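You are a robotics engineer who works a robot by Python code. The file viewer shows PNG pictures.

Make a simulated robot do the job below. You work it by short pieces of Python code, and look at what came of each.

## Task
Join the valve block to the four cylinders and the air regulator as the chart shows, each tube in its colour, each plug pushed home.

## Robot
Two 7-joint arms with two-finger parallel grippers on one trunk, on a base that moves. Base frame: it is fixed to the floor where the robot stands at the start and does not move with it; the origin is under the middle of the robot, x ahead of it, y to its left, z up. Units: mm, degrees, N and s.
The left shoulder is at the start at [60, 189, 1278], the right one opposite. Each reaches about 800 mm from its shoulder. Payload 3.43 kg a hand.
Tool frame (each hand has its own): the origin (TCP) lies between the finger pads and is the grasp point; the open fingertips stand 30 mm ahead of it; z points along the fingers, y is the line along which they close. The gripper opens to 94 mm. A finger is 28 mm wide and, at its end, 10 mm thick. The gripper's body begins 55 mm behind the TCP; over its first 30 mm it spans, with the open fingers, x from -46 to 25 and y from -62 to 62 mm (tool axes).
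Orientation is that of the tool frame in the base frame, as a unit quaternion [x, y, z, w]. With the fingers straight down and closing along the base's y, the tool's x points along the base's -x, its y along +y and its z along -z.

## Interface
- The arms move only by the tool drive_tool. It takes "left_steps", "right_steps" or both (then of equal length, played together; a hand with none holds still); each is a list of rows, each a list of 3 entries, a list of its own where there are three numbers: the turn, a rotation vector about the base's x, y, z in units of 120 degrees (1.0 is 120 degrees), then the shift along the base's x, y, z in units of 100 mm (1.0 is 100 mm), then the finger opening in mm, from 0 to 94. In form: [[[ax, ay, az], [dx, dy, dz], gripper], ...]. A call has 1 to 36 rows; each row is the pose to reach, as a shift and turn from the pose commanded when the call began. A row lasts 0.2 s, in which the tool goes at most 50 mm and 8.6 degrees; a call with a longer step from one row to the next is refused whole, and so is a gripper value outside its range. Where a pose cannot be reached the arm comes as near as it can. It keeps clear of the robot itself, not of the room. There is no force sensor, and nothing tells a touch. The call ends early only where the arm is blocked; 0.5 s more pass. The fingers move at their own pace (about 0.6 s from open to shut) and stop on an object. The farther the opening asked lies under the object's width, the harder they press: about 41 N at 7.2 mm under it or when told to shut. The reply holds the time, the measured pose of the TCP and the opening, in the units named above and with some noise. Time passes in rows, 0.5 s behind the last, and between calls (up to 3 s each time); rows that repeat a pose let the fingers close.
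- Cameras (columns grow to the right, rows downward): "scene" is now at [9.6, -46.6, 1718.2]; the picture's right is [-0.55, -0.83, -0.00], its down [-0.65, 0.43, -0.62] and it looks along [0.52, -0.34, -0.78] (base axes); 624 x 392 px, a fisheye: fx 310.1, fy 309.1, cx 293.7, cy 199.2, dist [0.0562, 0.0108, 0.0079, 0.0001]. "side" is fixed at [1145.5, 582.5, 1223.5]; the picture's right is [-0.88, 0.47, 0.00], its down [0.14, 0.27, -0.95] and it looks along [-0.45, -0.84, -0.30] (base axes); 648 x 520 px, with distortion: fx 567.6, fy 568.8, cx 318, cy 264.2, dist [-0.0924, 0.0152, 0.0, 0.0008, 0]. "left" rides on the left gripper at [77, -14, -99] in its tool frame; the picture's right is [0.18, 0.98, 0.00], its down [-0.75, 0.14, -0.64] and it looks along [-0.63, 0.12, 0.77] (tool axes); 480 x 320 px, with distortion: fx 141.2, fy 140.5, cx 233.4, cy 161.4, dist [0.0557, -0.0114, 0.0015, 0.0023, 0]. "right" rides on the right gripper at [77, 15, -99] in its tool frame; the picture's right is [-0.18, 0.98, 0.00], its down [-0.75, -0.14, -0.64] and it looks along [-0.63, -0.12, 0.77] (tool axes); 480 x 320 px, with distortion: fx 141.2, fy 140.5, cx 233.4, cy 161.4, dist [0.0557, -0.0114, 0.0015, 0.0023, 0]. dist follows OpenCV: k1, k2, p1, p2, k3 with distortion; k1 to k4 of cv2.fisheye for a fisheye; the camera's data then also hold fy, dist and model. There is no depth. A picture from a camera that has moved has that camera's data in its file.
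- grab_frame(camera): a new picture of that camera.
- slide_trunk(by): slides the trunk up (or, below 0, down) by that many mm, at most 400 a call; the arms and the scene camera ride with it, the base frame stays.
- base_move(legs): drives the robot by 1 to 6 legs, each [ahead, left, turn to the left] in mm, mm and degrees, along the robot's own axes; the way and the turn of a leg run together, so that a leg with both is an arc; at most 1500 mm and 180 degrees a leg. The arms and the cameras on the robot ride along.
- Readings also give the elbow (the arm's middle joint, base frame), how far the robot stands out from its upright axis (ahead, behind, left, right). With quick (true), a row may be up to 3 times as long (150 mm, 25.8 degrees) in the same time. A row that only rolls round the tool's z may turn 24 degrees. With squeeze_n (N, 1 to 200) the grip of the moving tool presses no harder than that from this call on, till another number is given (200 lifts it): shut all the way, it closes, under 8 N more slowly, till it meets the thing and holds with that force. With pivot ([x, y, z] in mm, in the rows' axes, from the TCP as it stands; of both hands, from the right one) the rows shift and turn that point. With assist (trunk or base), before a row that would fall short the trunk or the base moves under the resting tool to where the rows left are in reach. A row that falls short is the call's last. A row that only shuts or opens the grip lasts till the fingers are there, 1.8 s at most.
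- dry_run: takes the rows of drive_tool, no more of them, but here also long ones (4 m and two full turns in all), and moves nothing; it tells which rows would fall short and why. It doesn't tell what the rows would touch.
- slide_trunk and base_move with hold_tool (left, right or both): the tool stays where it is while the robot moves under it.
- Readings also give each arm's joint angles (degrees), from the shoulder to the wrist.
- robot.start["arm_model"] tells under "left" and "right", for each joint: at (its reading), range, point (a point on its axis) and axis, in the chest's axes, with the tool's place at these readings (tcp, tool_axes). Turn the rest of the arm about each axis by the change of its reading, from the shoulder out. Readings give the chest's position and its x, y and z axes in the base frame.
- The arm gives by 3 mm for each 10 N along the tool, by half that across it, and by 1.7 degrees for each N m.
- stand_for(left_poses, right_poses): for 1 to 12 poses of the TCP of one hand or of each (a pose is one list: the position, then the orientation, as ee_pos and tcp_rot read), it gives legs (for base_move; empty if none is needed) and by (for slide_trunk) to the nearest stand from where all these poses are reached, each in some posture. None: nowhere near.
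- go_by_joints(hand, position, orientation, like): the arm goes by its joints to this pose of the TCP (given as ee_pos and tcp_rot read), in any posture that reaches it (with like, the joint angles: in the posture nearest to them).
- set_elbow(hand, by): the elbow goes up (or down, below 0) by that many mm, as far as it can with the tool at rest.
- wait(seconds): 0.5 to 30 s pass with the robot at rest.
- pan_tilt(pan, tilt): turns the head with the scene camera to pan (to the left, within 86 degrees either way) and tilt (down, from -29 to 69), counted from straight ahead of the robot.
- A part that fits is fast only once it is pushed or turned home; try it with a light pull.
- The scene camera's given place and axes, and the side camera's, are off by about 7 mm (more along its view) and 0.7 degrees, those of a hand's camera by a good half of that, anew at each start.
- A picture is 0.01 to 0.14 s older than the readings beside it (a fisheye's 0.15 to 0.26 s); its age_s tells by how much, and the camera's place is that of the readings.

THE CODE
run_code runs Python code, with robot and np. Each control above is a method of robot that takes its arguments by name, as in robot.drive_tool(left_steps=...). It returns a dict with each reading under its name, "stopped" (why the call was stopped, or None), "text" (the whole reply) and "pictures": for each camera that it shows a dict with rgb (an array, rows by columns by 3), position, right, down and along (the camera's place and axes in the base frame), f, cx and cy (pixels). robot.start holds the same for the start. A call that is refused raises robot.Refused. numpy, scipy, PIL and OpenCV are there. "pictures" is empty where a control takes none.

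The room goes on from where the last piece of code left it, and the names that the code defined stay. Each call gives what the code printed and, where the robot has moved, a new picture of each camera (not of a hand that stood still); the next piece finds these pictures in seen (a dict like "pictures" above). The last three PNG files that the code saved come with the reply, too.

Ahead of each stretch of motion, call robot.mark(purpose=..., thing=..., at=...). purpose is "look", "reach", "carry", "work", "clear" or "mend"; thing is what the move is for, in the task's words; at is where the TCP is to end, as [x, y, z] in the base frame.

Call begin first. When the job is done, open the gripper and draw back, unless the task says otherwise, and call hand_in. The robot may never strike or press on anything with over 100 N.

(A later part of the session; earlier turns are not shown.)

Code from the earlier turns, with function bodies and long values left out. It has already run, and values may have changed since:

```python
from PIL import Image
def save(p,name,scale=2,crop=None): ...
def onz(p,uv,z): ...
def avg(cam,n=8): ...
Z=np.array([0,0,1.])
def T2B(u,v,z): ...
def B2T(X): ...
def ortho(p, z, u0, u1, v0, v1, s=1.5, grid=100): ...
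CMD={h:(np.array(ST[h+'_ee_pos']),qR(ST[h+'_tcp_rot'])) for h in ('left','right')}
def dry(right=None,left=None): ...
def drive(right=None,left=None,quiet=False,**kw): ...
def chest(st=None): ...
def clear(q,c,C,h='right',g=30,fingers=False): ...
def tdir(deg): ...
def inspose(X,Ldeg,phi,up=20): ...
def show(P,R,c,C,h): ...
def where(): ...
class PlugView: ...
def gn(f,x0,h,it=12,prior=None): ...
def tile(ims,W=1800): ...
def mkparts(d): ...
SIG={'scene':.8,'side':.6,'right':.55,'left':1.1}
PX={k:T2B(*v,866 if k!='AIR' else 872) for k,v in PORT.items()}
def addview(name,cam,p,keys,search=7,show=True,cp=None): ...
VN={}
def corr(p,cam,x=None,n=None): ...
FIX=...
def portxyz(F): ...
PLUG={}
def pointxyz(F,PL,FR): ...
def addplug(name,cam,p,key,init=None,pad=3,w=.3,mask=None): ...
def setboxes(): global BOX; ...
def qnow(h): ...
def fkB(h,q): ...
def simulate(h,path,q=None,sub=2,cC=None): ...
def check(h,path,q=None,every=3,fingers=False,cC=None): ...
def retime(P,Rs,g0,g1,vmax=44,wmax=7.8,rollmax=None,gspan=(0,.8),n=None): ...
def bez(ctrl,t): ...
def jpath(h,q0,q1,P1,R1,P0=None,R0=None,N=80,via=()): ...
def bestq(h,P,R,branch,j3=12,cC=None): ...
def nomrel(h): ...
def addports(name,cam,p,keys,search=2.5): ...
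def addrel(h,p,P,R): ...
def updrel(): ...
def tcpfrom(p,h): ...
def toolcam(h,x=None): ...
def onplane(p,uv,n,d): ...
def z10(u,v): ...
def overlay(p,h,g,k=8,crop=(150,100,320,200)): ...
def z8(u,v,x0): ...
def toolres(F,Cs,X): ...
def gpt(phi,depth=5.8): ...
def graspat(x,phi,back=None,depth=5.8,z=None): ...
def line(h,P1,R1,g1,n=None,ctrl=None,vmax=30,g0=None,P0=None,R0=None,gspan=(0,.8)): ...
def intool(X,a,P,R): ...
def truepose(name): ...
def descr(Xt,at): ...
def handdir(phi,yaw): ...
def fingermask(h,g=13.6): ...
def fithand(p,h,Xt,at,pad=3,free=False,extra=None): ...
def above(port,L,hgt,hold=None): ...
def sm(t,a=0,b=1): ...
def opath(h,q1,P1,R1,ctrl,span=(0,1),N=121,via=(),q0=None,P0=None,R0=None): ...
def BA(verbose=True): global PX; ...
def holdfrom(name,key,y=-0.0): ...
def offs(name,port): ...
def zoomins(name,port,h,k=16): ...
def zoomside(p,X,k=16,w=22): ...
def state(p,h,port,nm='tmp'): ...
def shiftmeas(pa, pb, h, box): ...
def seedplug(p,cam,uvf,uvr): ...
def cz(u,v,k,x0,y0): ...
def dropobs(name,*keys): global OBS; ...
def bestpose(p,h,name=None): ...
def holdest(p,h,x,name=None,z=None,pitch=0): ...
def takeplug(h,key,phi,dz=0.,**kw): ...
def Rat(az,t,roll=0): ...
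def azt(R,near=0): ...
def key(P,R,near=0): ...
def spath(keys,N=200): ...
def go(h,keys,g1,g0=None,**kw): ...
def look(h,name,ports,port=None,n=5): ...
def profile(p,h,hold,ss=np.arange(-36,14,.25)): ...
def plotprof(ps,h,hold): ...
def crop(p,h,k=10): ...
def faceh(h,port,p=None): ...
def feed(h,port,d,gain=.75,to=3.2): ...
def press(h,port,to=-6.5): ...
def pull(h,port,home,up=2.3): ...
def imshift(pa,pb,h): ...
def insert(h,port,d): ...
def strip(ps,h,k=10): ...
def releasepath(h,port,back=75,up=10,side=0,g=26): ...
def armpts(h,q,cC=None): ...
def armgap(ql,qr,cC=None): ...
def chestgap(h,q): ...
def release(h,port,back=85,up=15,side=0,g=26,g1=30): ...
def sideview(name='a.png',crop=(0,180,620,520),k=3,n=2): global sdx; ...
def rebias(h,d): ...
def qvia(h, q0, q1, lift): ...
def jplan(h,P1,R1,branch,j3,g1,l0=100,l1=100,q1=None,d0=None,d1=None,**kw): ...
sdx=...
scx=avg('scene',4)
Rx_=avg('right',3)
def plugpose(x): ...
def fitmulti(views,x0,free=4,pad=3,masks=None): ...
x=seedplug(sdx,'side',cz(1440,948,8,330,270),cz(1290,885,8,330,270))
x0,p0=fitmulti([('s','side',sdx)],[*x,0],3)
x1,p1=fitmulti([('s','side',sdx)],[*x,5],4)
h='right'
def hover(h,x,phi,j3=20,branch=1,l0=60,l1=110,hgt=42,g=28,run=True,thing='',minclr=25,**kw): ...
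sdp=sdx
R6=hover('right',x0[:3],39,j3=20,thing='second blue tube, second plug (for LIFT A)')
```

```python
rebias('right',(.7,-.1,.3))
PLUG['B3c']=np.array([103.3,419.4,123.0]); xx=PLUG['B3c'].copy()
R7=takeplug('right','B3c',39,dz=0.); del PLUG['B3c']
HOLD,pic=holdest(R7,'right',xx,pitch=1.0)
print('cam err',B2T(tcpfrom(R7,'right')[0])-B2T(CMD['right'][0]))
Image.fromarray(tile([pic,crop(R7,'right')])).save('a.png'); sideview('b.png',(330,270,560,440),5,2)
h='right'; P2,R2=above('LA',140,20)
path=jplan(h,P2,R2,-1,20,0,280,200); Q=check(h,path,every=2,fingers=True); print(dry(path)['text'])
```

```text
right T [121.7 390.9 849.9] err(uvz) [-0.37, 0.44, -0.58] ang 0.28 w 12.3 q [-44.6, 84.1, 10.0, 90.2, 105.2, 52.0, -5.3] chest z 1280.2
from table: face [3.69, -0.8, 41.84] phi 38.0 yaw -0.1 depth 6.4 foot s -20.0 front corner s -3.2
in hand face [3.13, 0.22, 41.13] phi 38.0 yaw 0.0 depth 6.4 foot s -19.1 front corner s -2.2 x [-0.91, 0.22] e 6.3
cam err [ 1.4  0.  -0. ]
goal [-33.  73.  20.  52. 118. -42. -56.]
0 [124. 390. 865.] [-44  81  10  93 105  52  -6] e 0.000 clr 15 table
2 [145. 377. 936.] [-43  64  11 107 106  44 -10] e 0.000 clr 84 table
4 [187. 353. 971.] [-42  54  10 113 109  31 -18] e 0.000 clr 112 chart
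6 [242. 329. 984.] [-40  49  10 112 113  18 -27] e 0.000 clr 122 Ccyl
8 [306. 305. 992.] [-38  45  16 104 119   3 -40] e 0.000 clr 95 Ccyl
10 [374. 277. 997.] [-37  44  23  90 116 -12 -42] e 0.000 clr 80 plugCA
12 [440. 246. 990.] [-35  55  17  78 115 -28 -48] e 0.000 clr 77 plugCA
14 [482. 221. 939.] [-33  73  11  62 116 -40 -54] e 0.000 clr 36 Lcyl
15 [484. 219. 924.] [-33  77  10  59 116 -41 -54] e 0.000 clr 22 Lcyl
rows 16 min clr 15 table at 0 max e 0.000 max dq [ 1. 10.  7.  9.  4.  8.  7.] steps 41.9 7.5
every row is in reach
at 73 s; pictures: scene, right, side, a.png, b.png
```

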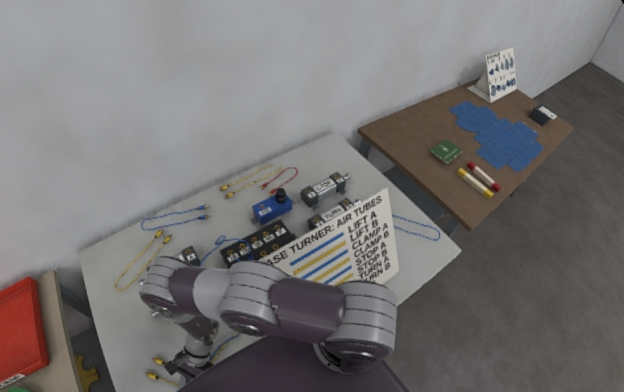

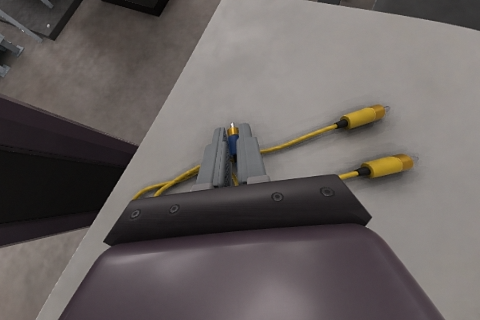

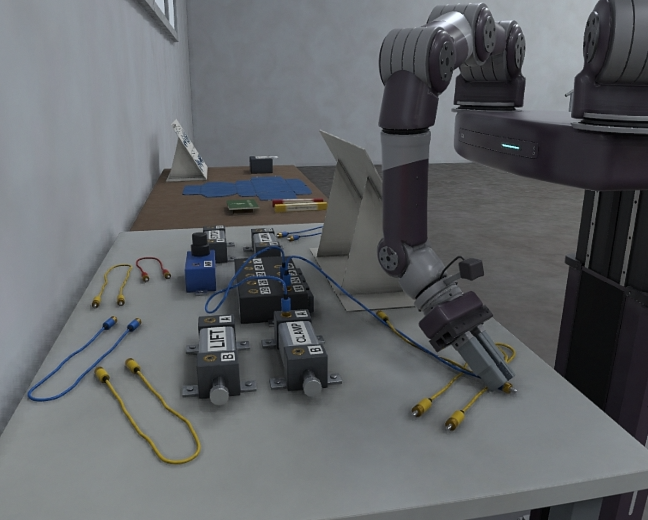

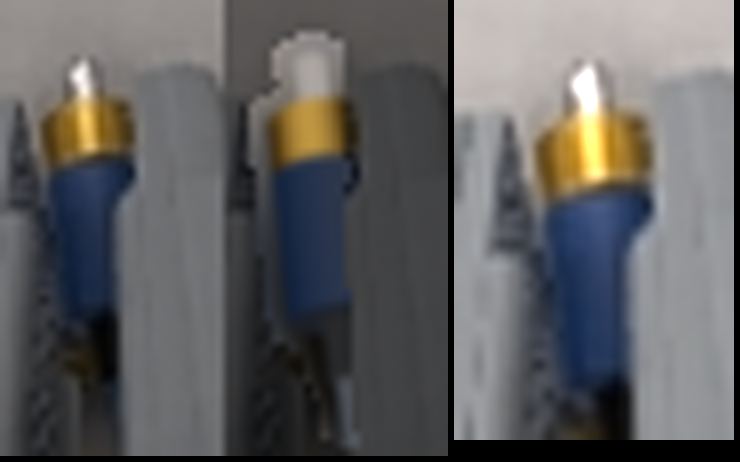

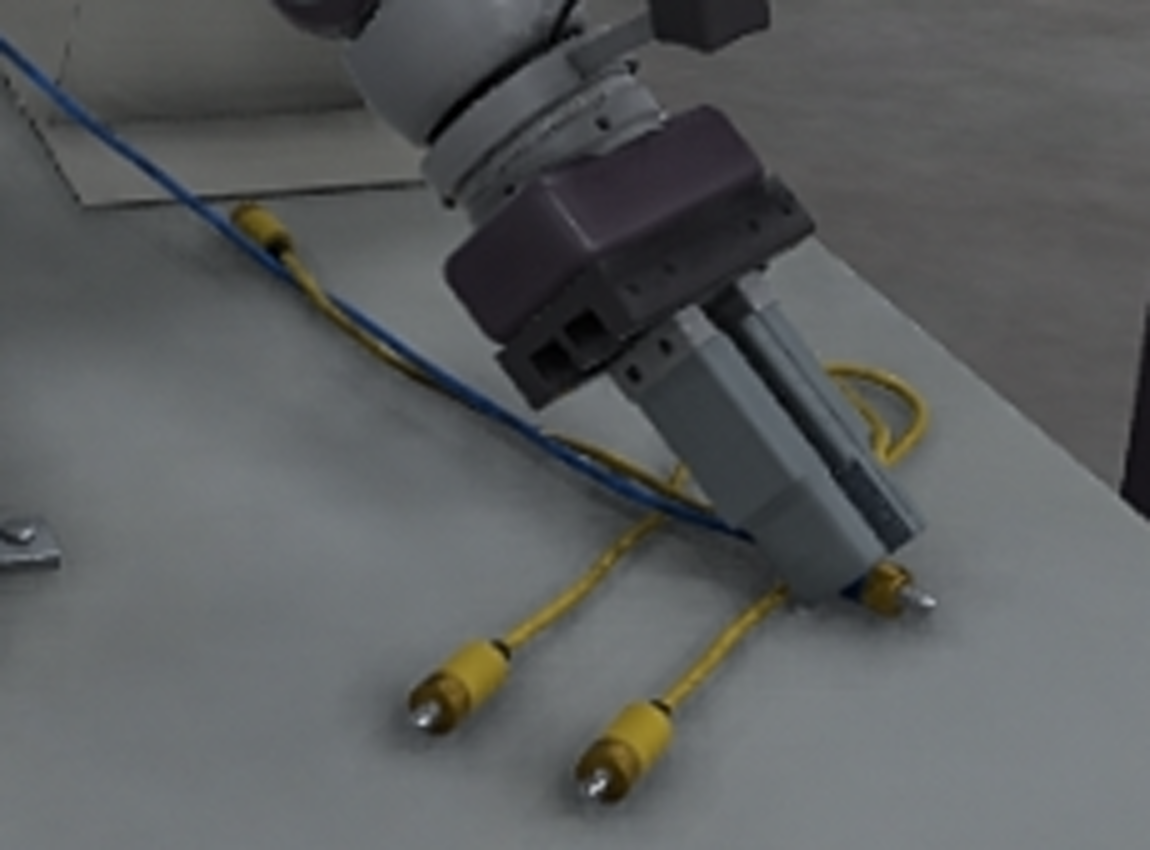

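```python
robot.mark(purpose='carry',thing='second blue tube, second plug to LIFT A',at=above('LA',140,0)[0].tolist())
r=drive(path); R8,sdx,pics=look('right','R8',['LA'])
Image.fromarray(tile(pics+[crop(R7,h),crop(R8,h)])).save('a.png'); save(sdx,'b.png',3,(130,180,620,500)); save(R8,'c.png',6,(90,20,390,190))
```

```text
right T [484.7 218.7 924.2] err(uvz) [1.2, -0.1, -0.24] ang 0.35 w 12.3 q [-33.6, 77.7, 7.3, 61.6, 116.0, -41.3, -53.0] chest z 1280.8
R8 LA [499.9 205.1] amp 56 rel 0.14;
at 77 s; pictures: scene, right, side, a.png, b.png, c.png
```

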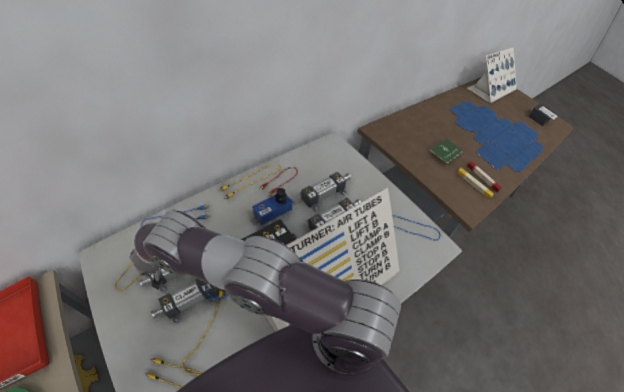

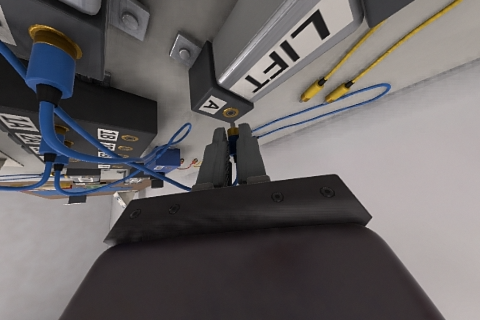

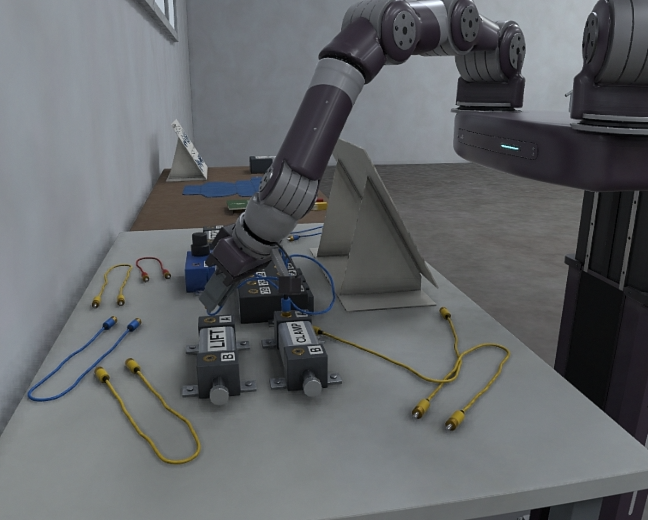

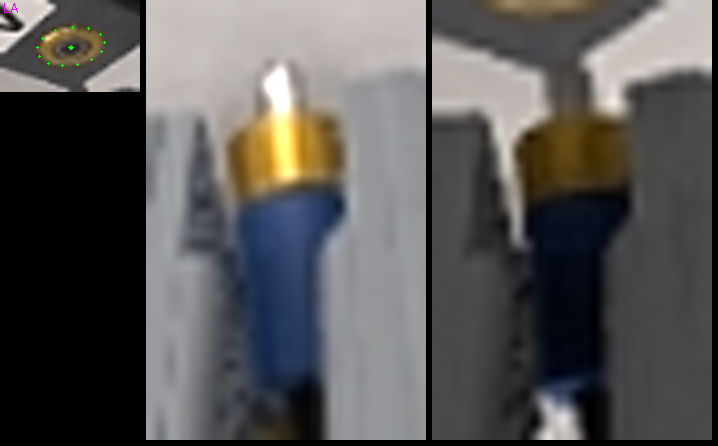

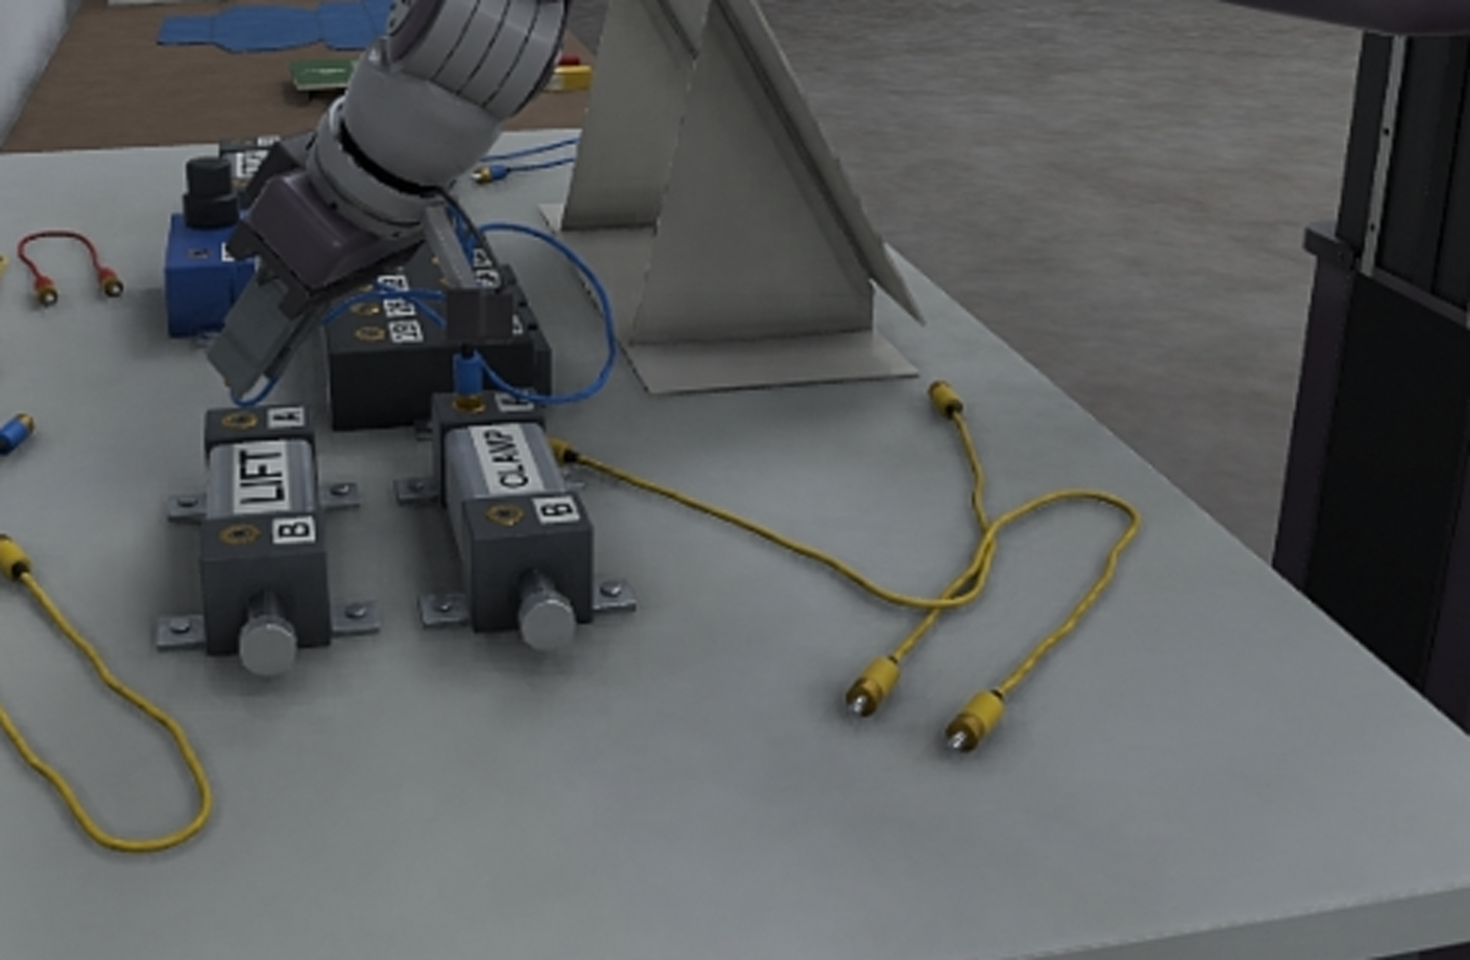

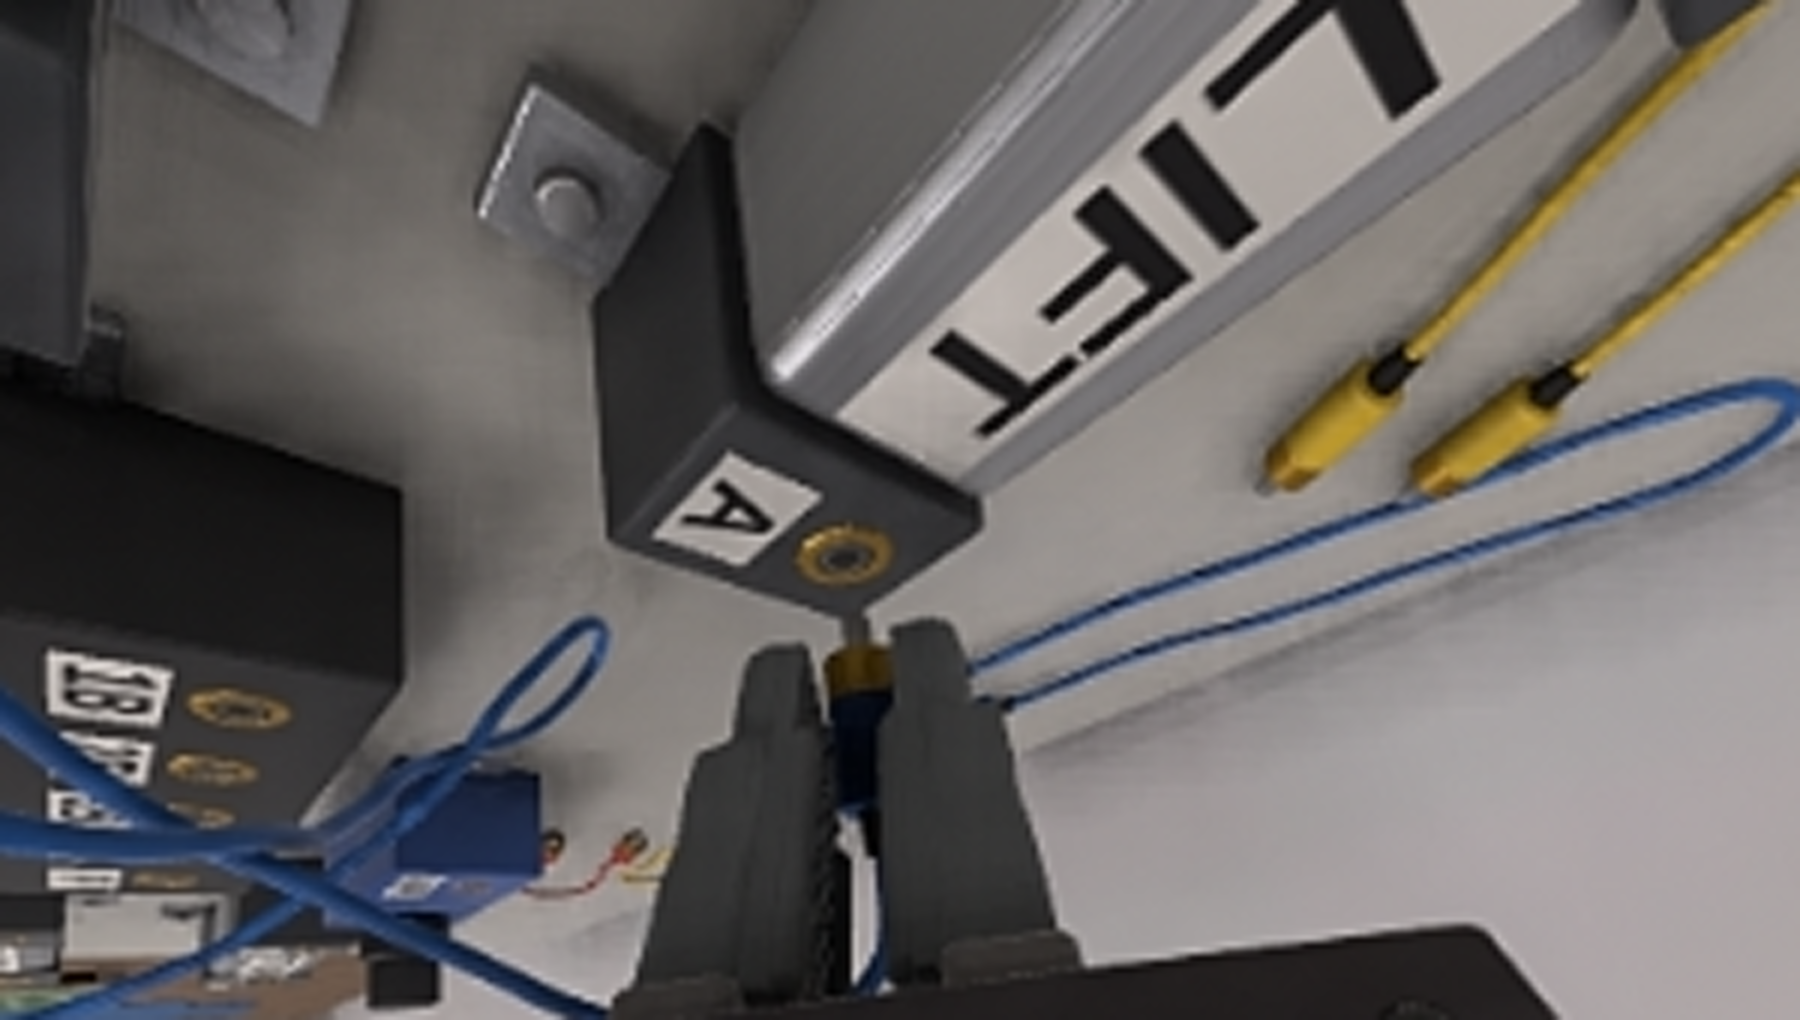

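```python
for k in ('Y4a','Y4b','Y3a','Y3b','B3a','B3b','B2a','B2b','B2c'): pass
pics=addports('R8','right',R8,['LA','1B'],2.5); BA(False); d=offs('R8','LA'); im=zoomins('R8','LA','right')
if np.abs(d[:2]).max()<3:
    ok,ps=insert('right','LA',d); Image.fromarray(tile([im,strip(ps,'right',7)]+pics,2000)).save('a.png')
```

```text
R8 LA [499.9 205.1] amp 56 rel 0.14; R8 1B [423.6  91.2] amp 48 rel 0.14; R8 pin-port (u,v) [-0.34, 0.58] face height 21.22 tilt [0.1, -0.05] VN [-0.09, 0.58, -0.0, -0.05, -0.01, -0.03]
right T [484.7 217.7 909.5] err(uvz) [0.9, -0.61, 2.04] ang 0.65 w 12.3 q [-33.7, 80.8, 7.0, 58.9, 115.5, -41.6, -52.5] chest z 1280.3
   face h 5.62 (cmd 3.20) lag 2.42 lateral [0.54, -0.6]
right T [484.3 218.9 902. ] err(uvz) [0.46, 0.51, 4.24] ang 0.93 w 12.3 q [-33.7, 82.5, 6.5, 57.4, 115.7, -42.0, -52.7] chest z 1281.5
   face h -1.57 (cmd -6.50) lag 4.93 lateral [1.41, -0.72]
right T [484.6 218.4 902.4] err(uvz) [0.79, 0.09, -3.56] ang 0.29 w 12.3 q [-33.5, 81.5, 6.8, 58.5, 116.1, -41.1, -53.1] chest z 1279.7
   face h -0.98 (cmd 1.70) lag -2.68 lateral [0.91, -0.45]
   shift press->pull px [-0.029999999329447746, -0.4699999988079071]  feed->press [0.9300000071525574, 7.090000152587891]
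at 79 s; pictures: scene, right, side, a.png
```

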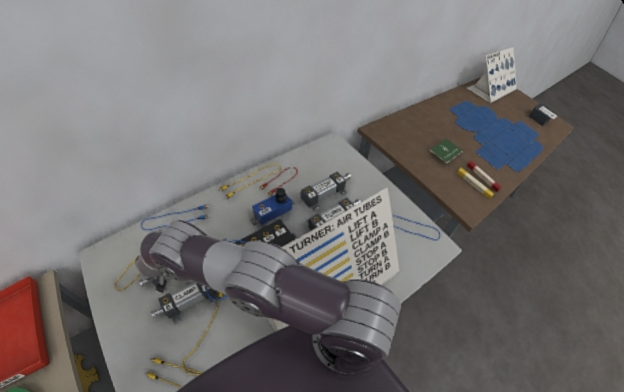

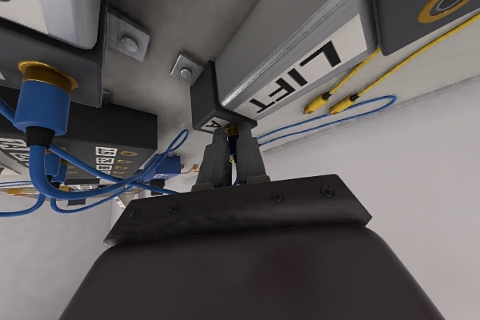

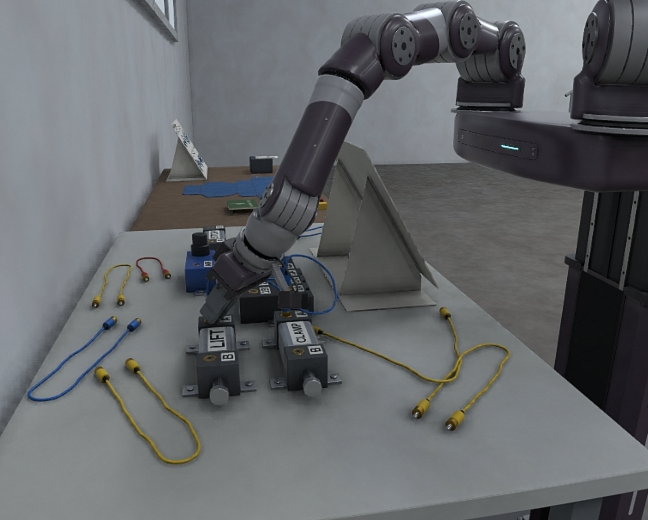

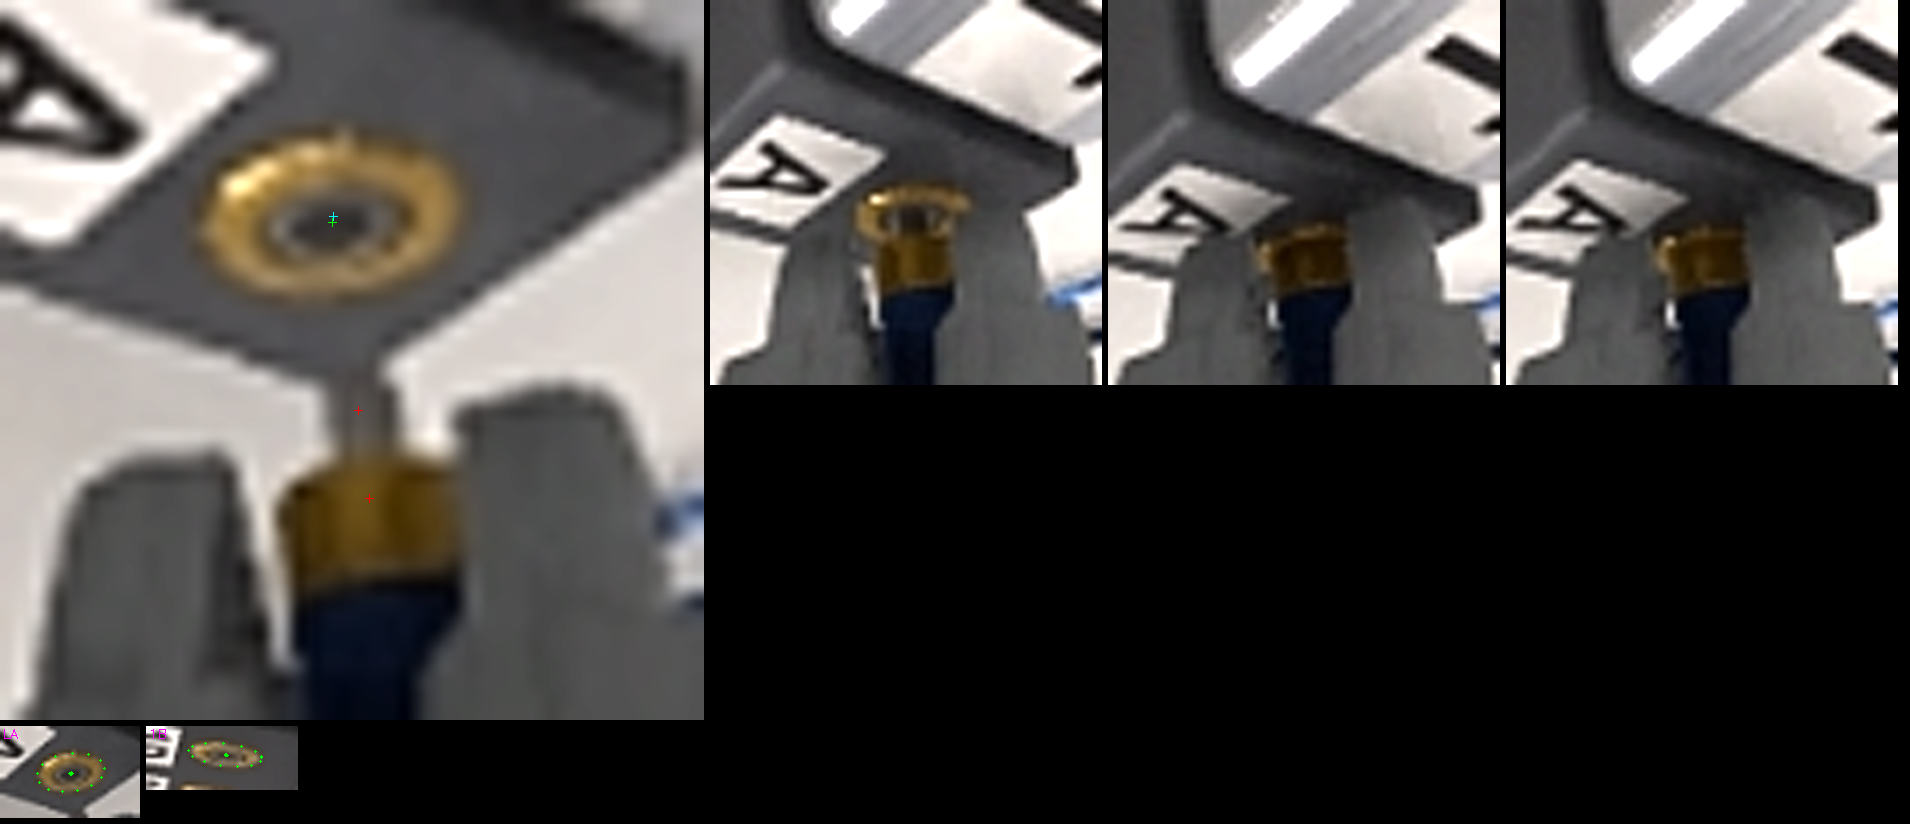

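```python
release('right','LA',back=90,up=25); sideview('a.png',(170,220,540,440),5,4)
Rx_=avg('right',3); save(Rx_,'b.png',4,(0,0,480,200))
```

```text
right T [443.1 254.6 999.7] err(uvz) [1.81, 0.59, -0.74] ang 0.08 w 30.5 q [-39.8, 62.8, 9.4, 74.3, 119.6, -44.1, -51.1] chest z 1280.3
at 81 s; pictures: scene, right, side, a.png, b.png
```

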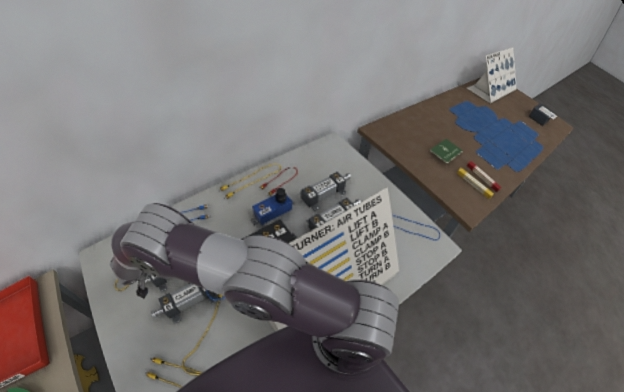

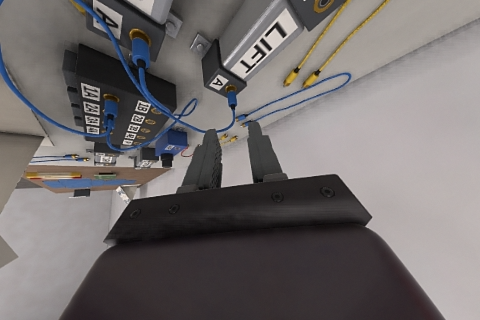

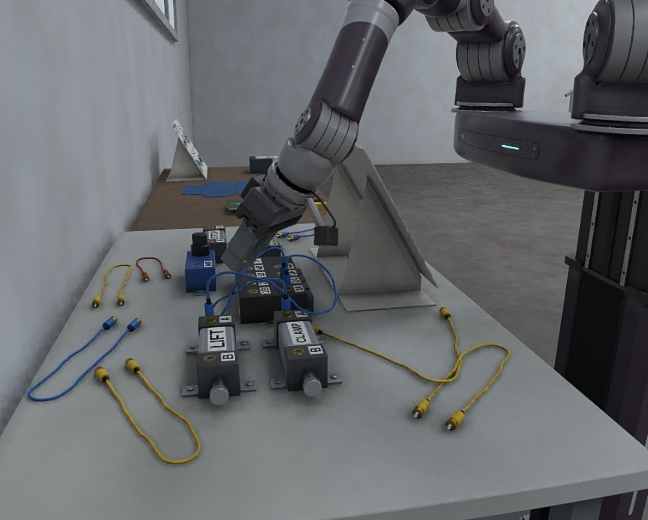

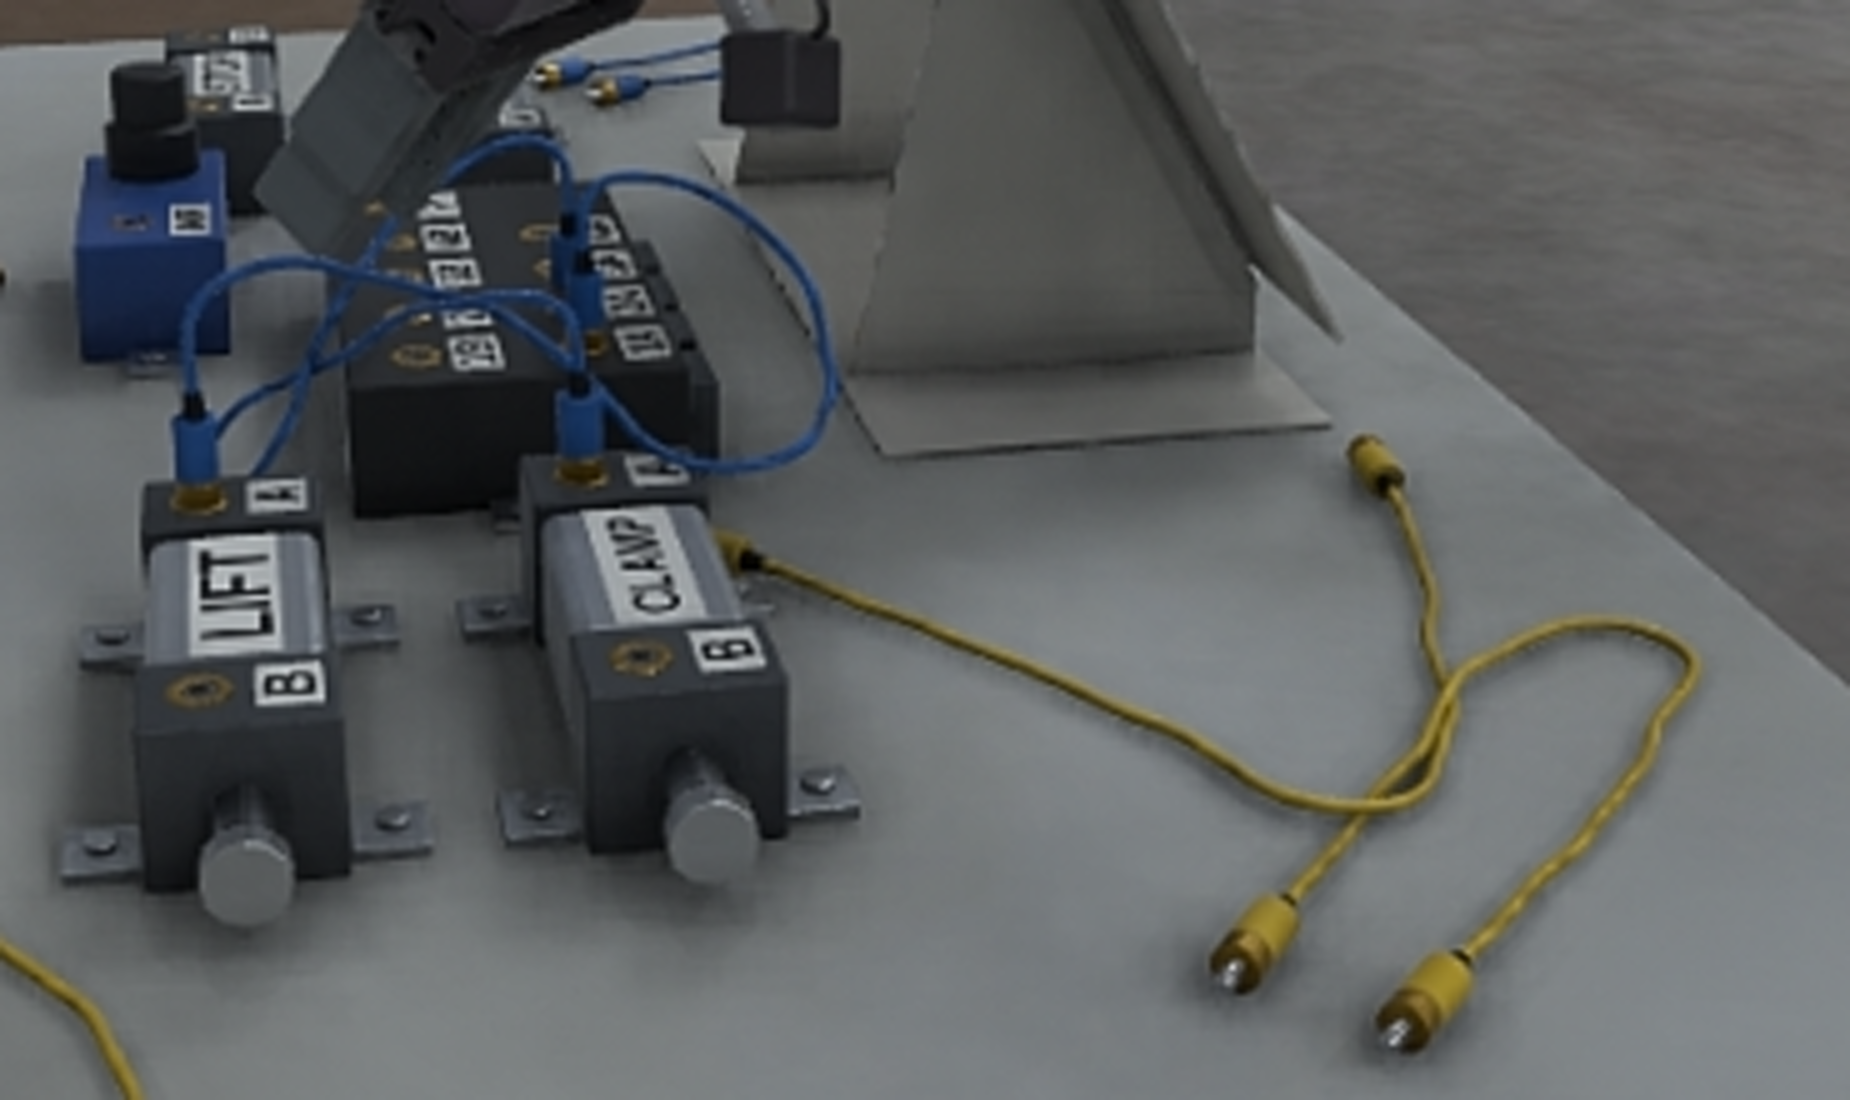

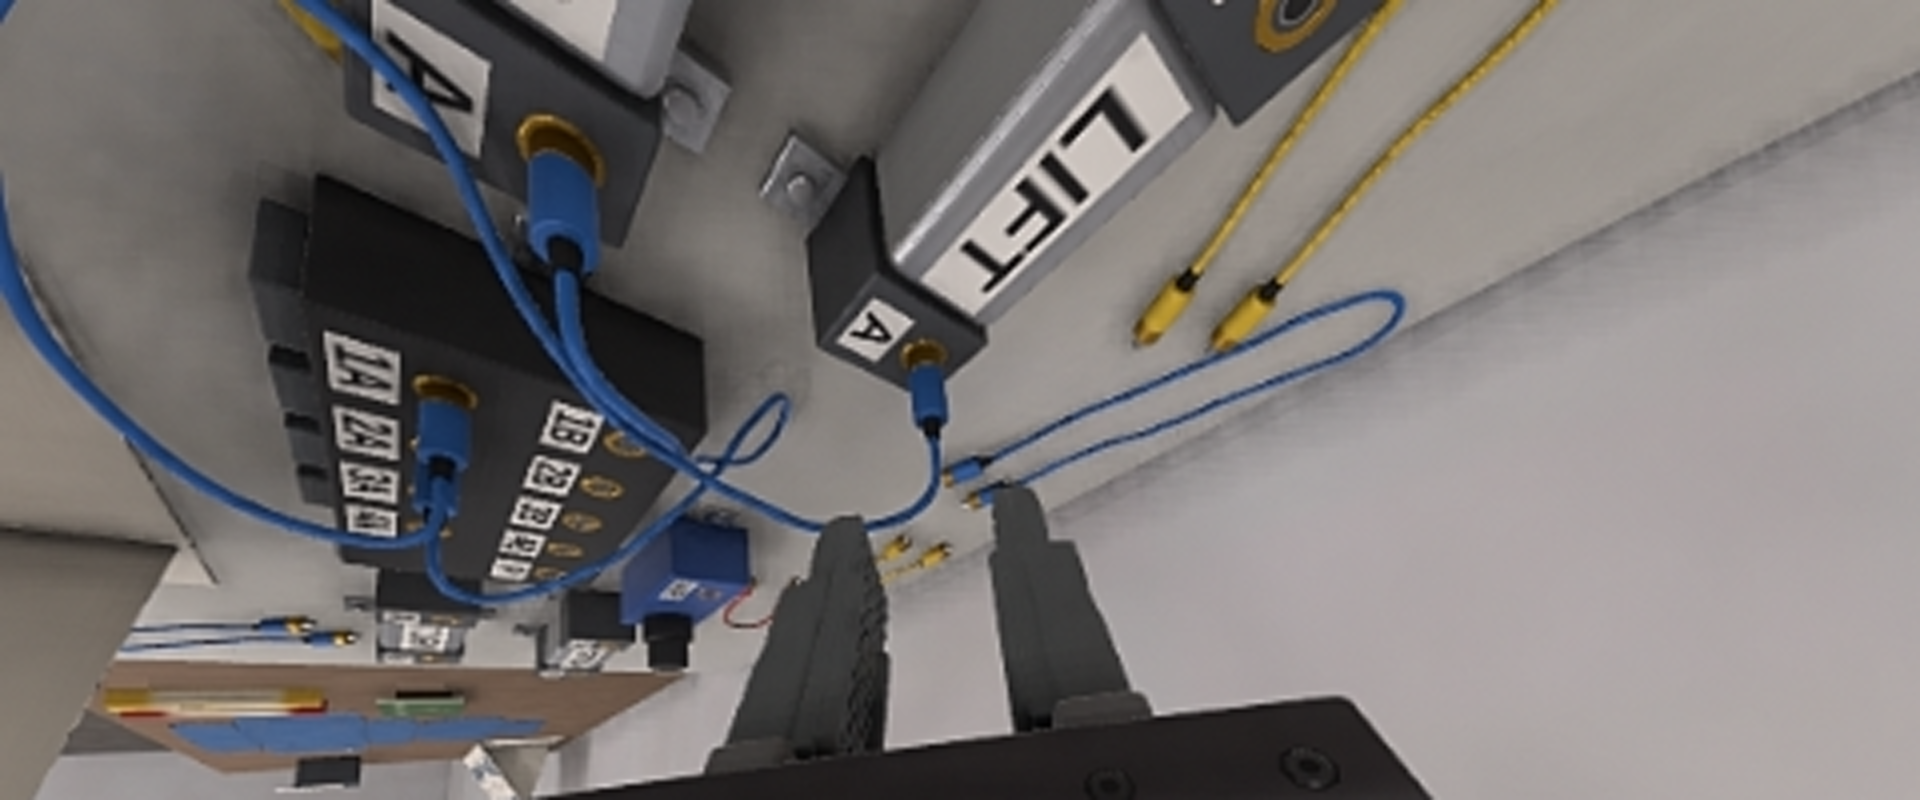

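```python
cs=corr(sdx,'side'); ZTB=FIX['zpl']-7
for n,uv,z in (('relief',(752,559),827),('t1',(830,590),824),('t2',(930,630),822),('t3',(1050,678),822),('t4',(1160,728),822),('t5',(1270,790),822),('C1',(1370,805),825),('C2',(1447,680),823)):
    print(n,B2T(onz(cs,[cz(*uv,5,170,220)],z))[0])
for k,f_,r_ in (('Y4d',(1360,447),(1388,478)),('Y3c',(1235,970),(1283,910)),('Y3d',(1400,1025),(1455,965))):
    x=seedplug(sdx,'side',cz(*f_,5,170,220),cz(*r_,5,170,220)); x,_=fitmulti([('s','side',sdx)],[*x,0],3); globals()[k]=x[:3]
scx=avg('scene',4); Image.fromarray(ortho(corr(scx,'scene'),823,120,420,100,520,4,50)).save('a.png')
```

```text
relief [321.9 185.  827. ]
t1 [300.1 207.2 824. ]
t2 [274.3 238.3 822. ]
t3 [246.3 278.  822. ]
t4 [223.5 315.8 822. ]
t5 [204.8 357.8 822. ]
C1 [182.4 376.7 825. ]
C2 [127.4 305.5 823. ]
fit [84.7, 136.3, -97.6, 0.0] rms 0.76
fit [249.9, 451.2, 48.1, 0.0] rms 0.93
fit [219.0, 484.1, 43.0, 0.0] rms 0.89
at 81 s; pictures: a.png
```

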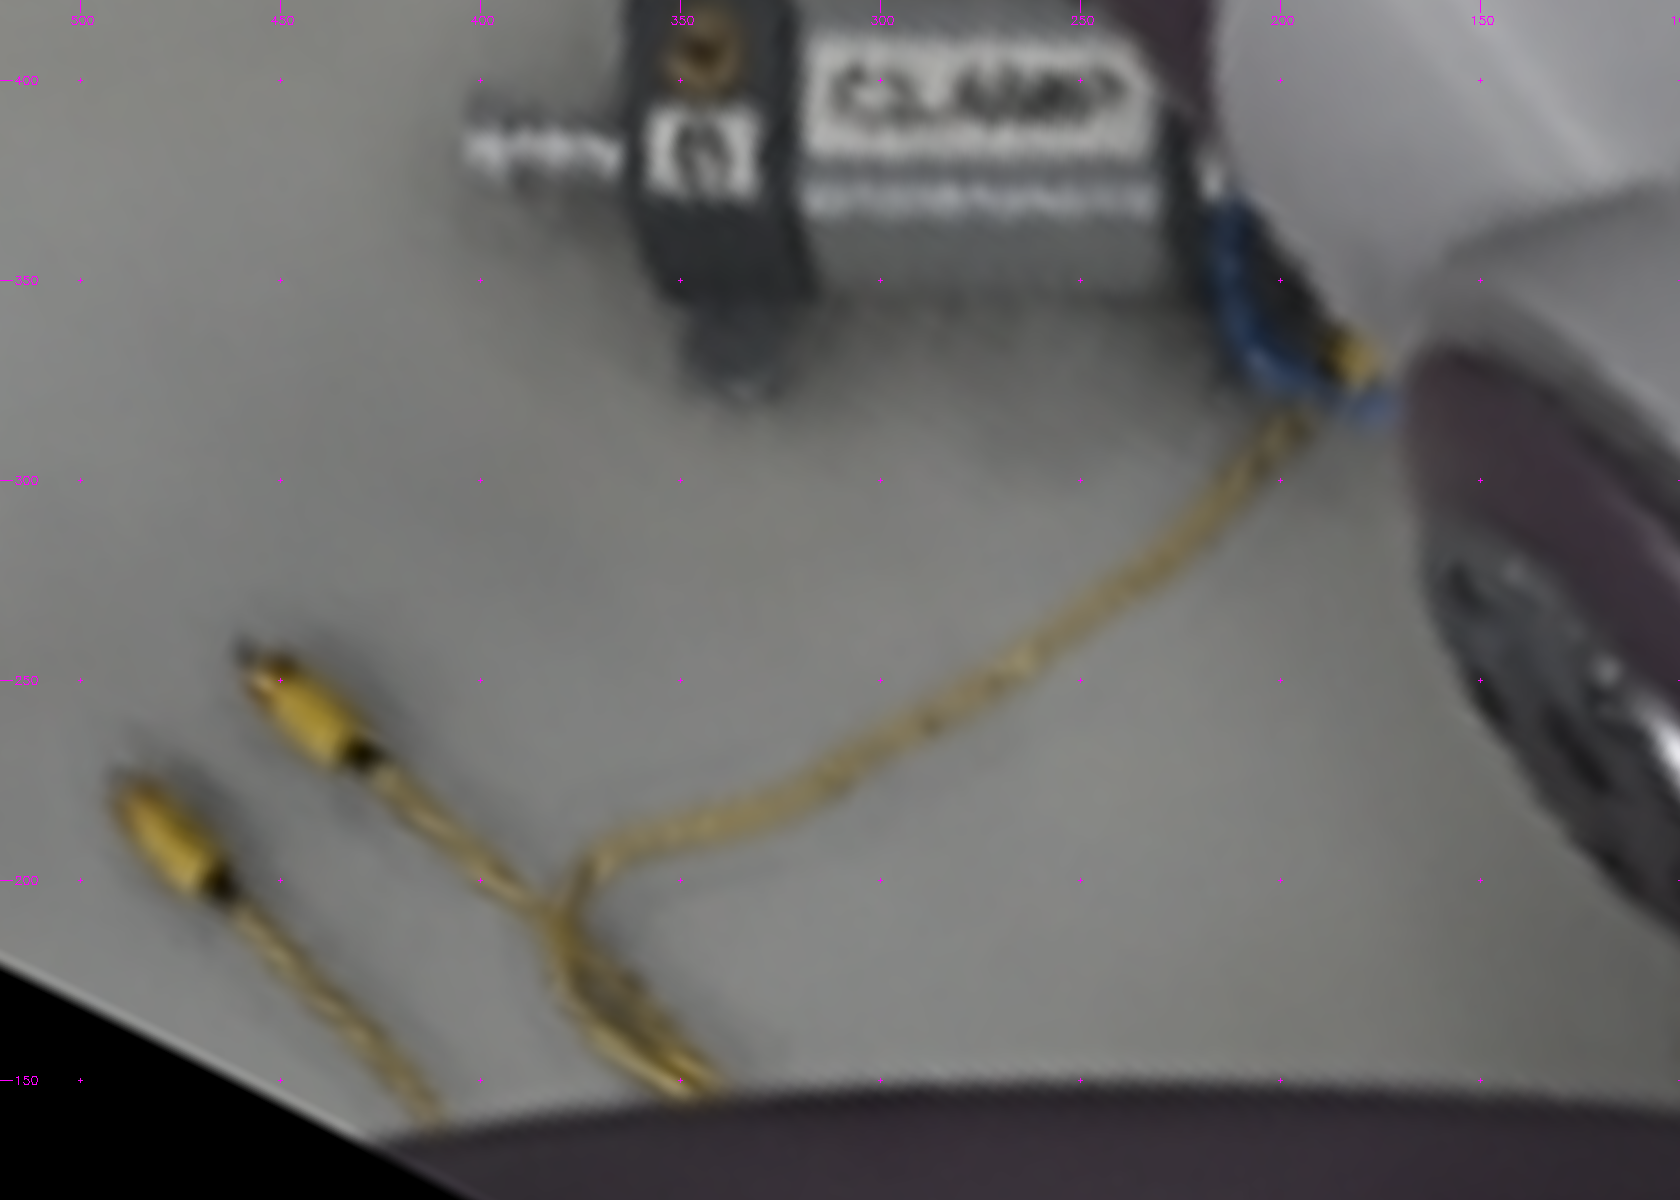

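```python
h='right'; rebias(h,(.5,.1,-.2))
def pinchpose(u,v,az,t,gap=.3):
    R=Rat(az,t); low=np.array([-13.7 if t>=0 else 13.7,0,30]); P=T2B(u,v,0)-R@np.array([-5.,0,30]); P[2]=ZTB+gap-(R@low)[2]; return P,R
Pp,Rp=pinchpose(287,222,-50,12); Ph=Pp+40*Z
print(show(Ph,Rp,*chest(),h))
path=jplan(h,Ph,Rp,1,15,22,d0=(-20,20,50),d1=(-40,30,130)); Q=check(h,path+line(h,Pp,Rp,22,n=3,P0=Ph,R0=Rp,g0=22),every=2,fingers=True); print(dry(path)['text'])
```

```text
[-39, 64, 10, 101, -69, 13, -23] clr 68 plugCA | [-39, 64, 10, 101, 111, -13, 157] clr 68 plugCA
goal [-39.  61.  16.  97. -66.  13. -26.]
0 [ 443.  258. 1006.] [-40  62  10  75 117 -43 -51] e 0.000 clr 85 plugCA
2 [ 452.  276. 1025.] [-41  57  12  79 104 -39 -49] e 0.000 clr 105 plugLA
4 [ 454.  300. 1037.] [-42  54  15  81  90 -35 -48] e 0.000 clr 123 plugLA
6 [ 446.  324. 1041.] [-42  50  18  83  76 -30 -47] e 0.000 clr 139 Lcyl
8 [ 429.  345. 1039.] [-43  47  22  84  62 -25 -46] e 0.000 clr 140 Lcyl
10 [ 405.  360. 1031.] [-43  44  26  85  48 -19 -45] e 0.000 clr 128 Ccyl
12 [ 375.  366. 1020.] [-43  41  30  85  34 -14 -44] e 0.000 clr 116 Ccyl
14 [ 344.  362. 1005.] [-43  38  35  85  20  -8 -43] e 0.000 clr 100 Ccyl
16 [314. 348. 990.] [-43  36  39  84  -7  -2 -29] e 0.000 clr 92 Ccyl
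18 [291. 325. 974.] [-43  47  19 100 -27  -1 -22] e 0.000 clr 82 Ccyl
20 [275. 296. 958.] [-42  52  12 105 -35   2 -27] e 0.000 clr 75 Ccyl
22 [271. 263. 939.] [-41  52  17 102 -46   8 -30] e 0.000 clr 63 Ccyl
24 [282. 229. 904.] [-39  56  23  94 -59  13 -31] e 0.000 clr 36 Ccyl
26 [286. 223. 882.] [-39  59  24  90 -62  13 -30] e 0.000 clr 30 table
28 [286. 223. 852.] [-39  63  26  84 -65  13 -27] e 0.000 clr -0 table
rows 29 min clr -0 table at 28 max e 0.000 max dq [ 1.  6. 11.  9. 19.  3. 12.] steps 27.2 7.4
every row is in reach
at 81 s; pictures: scene, side
```

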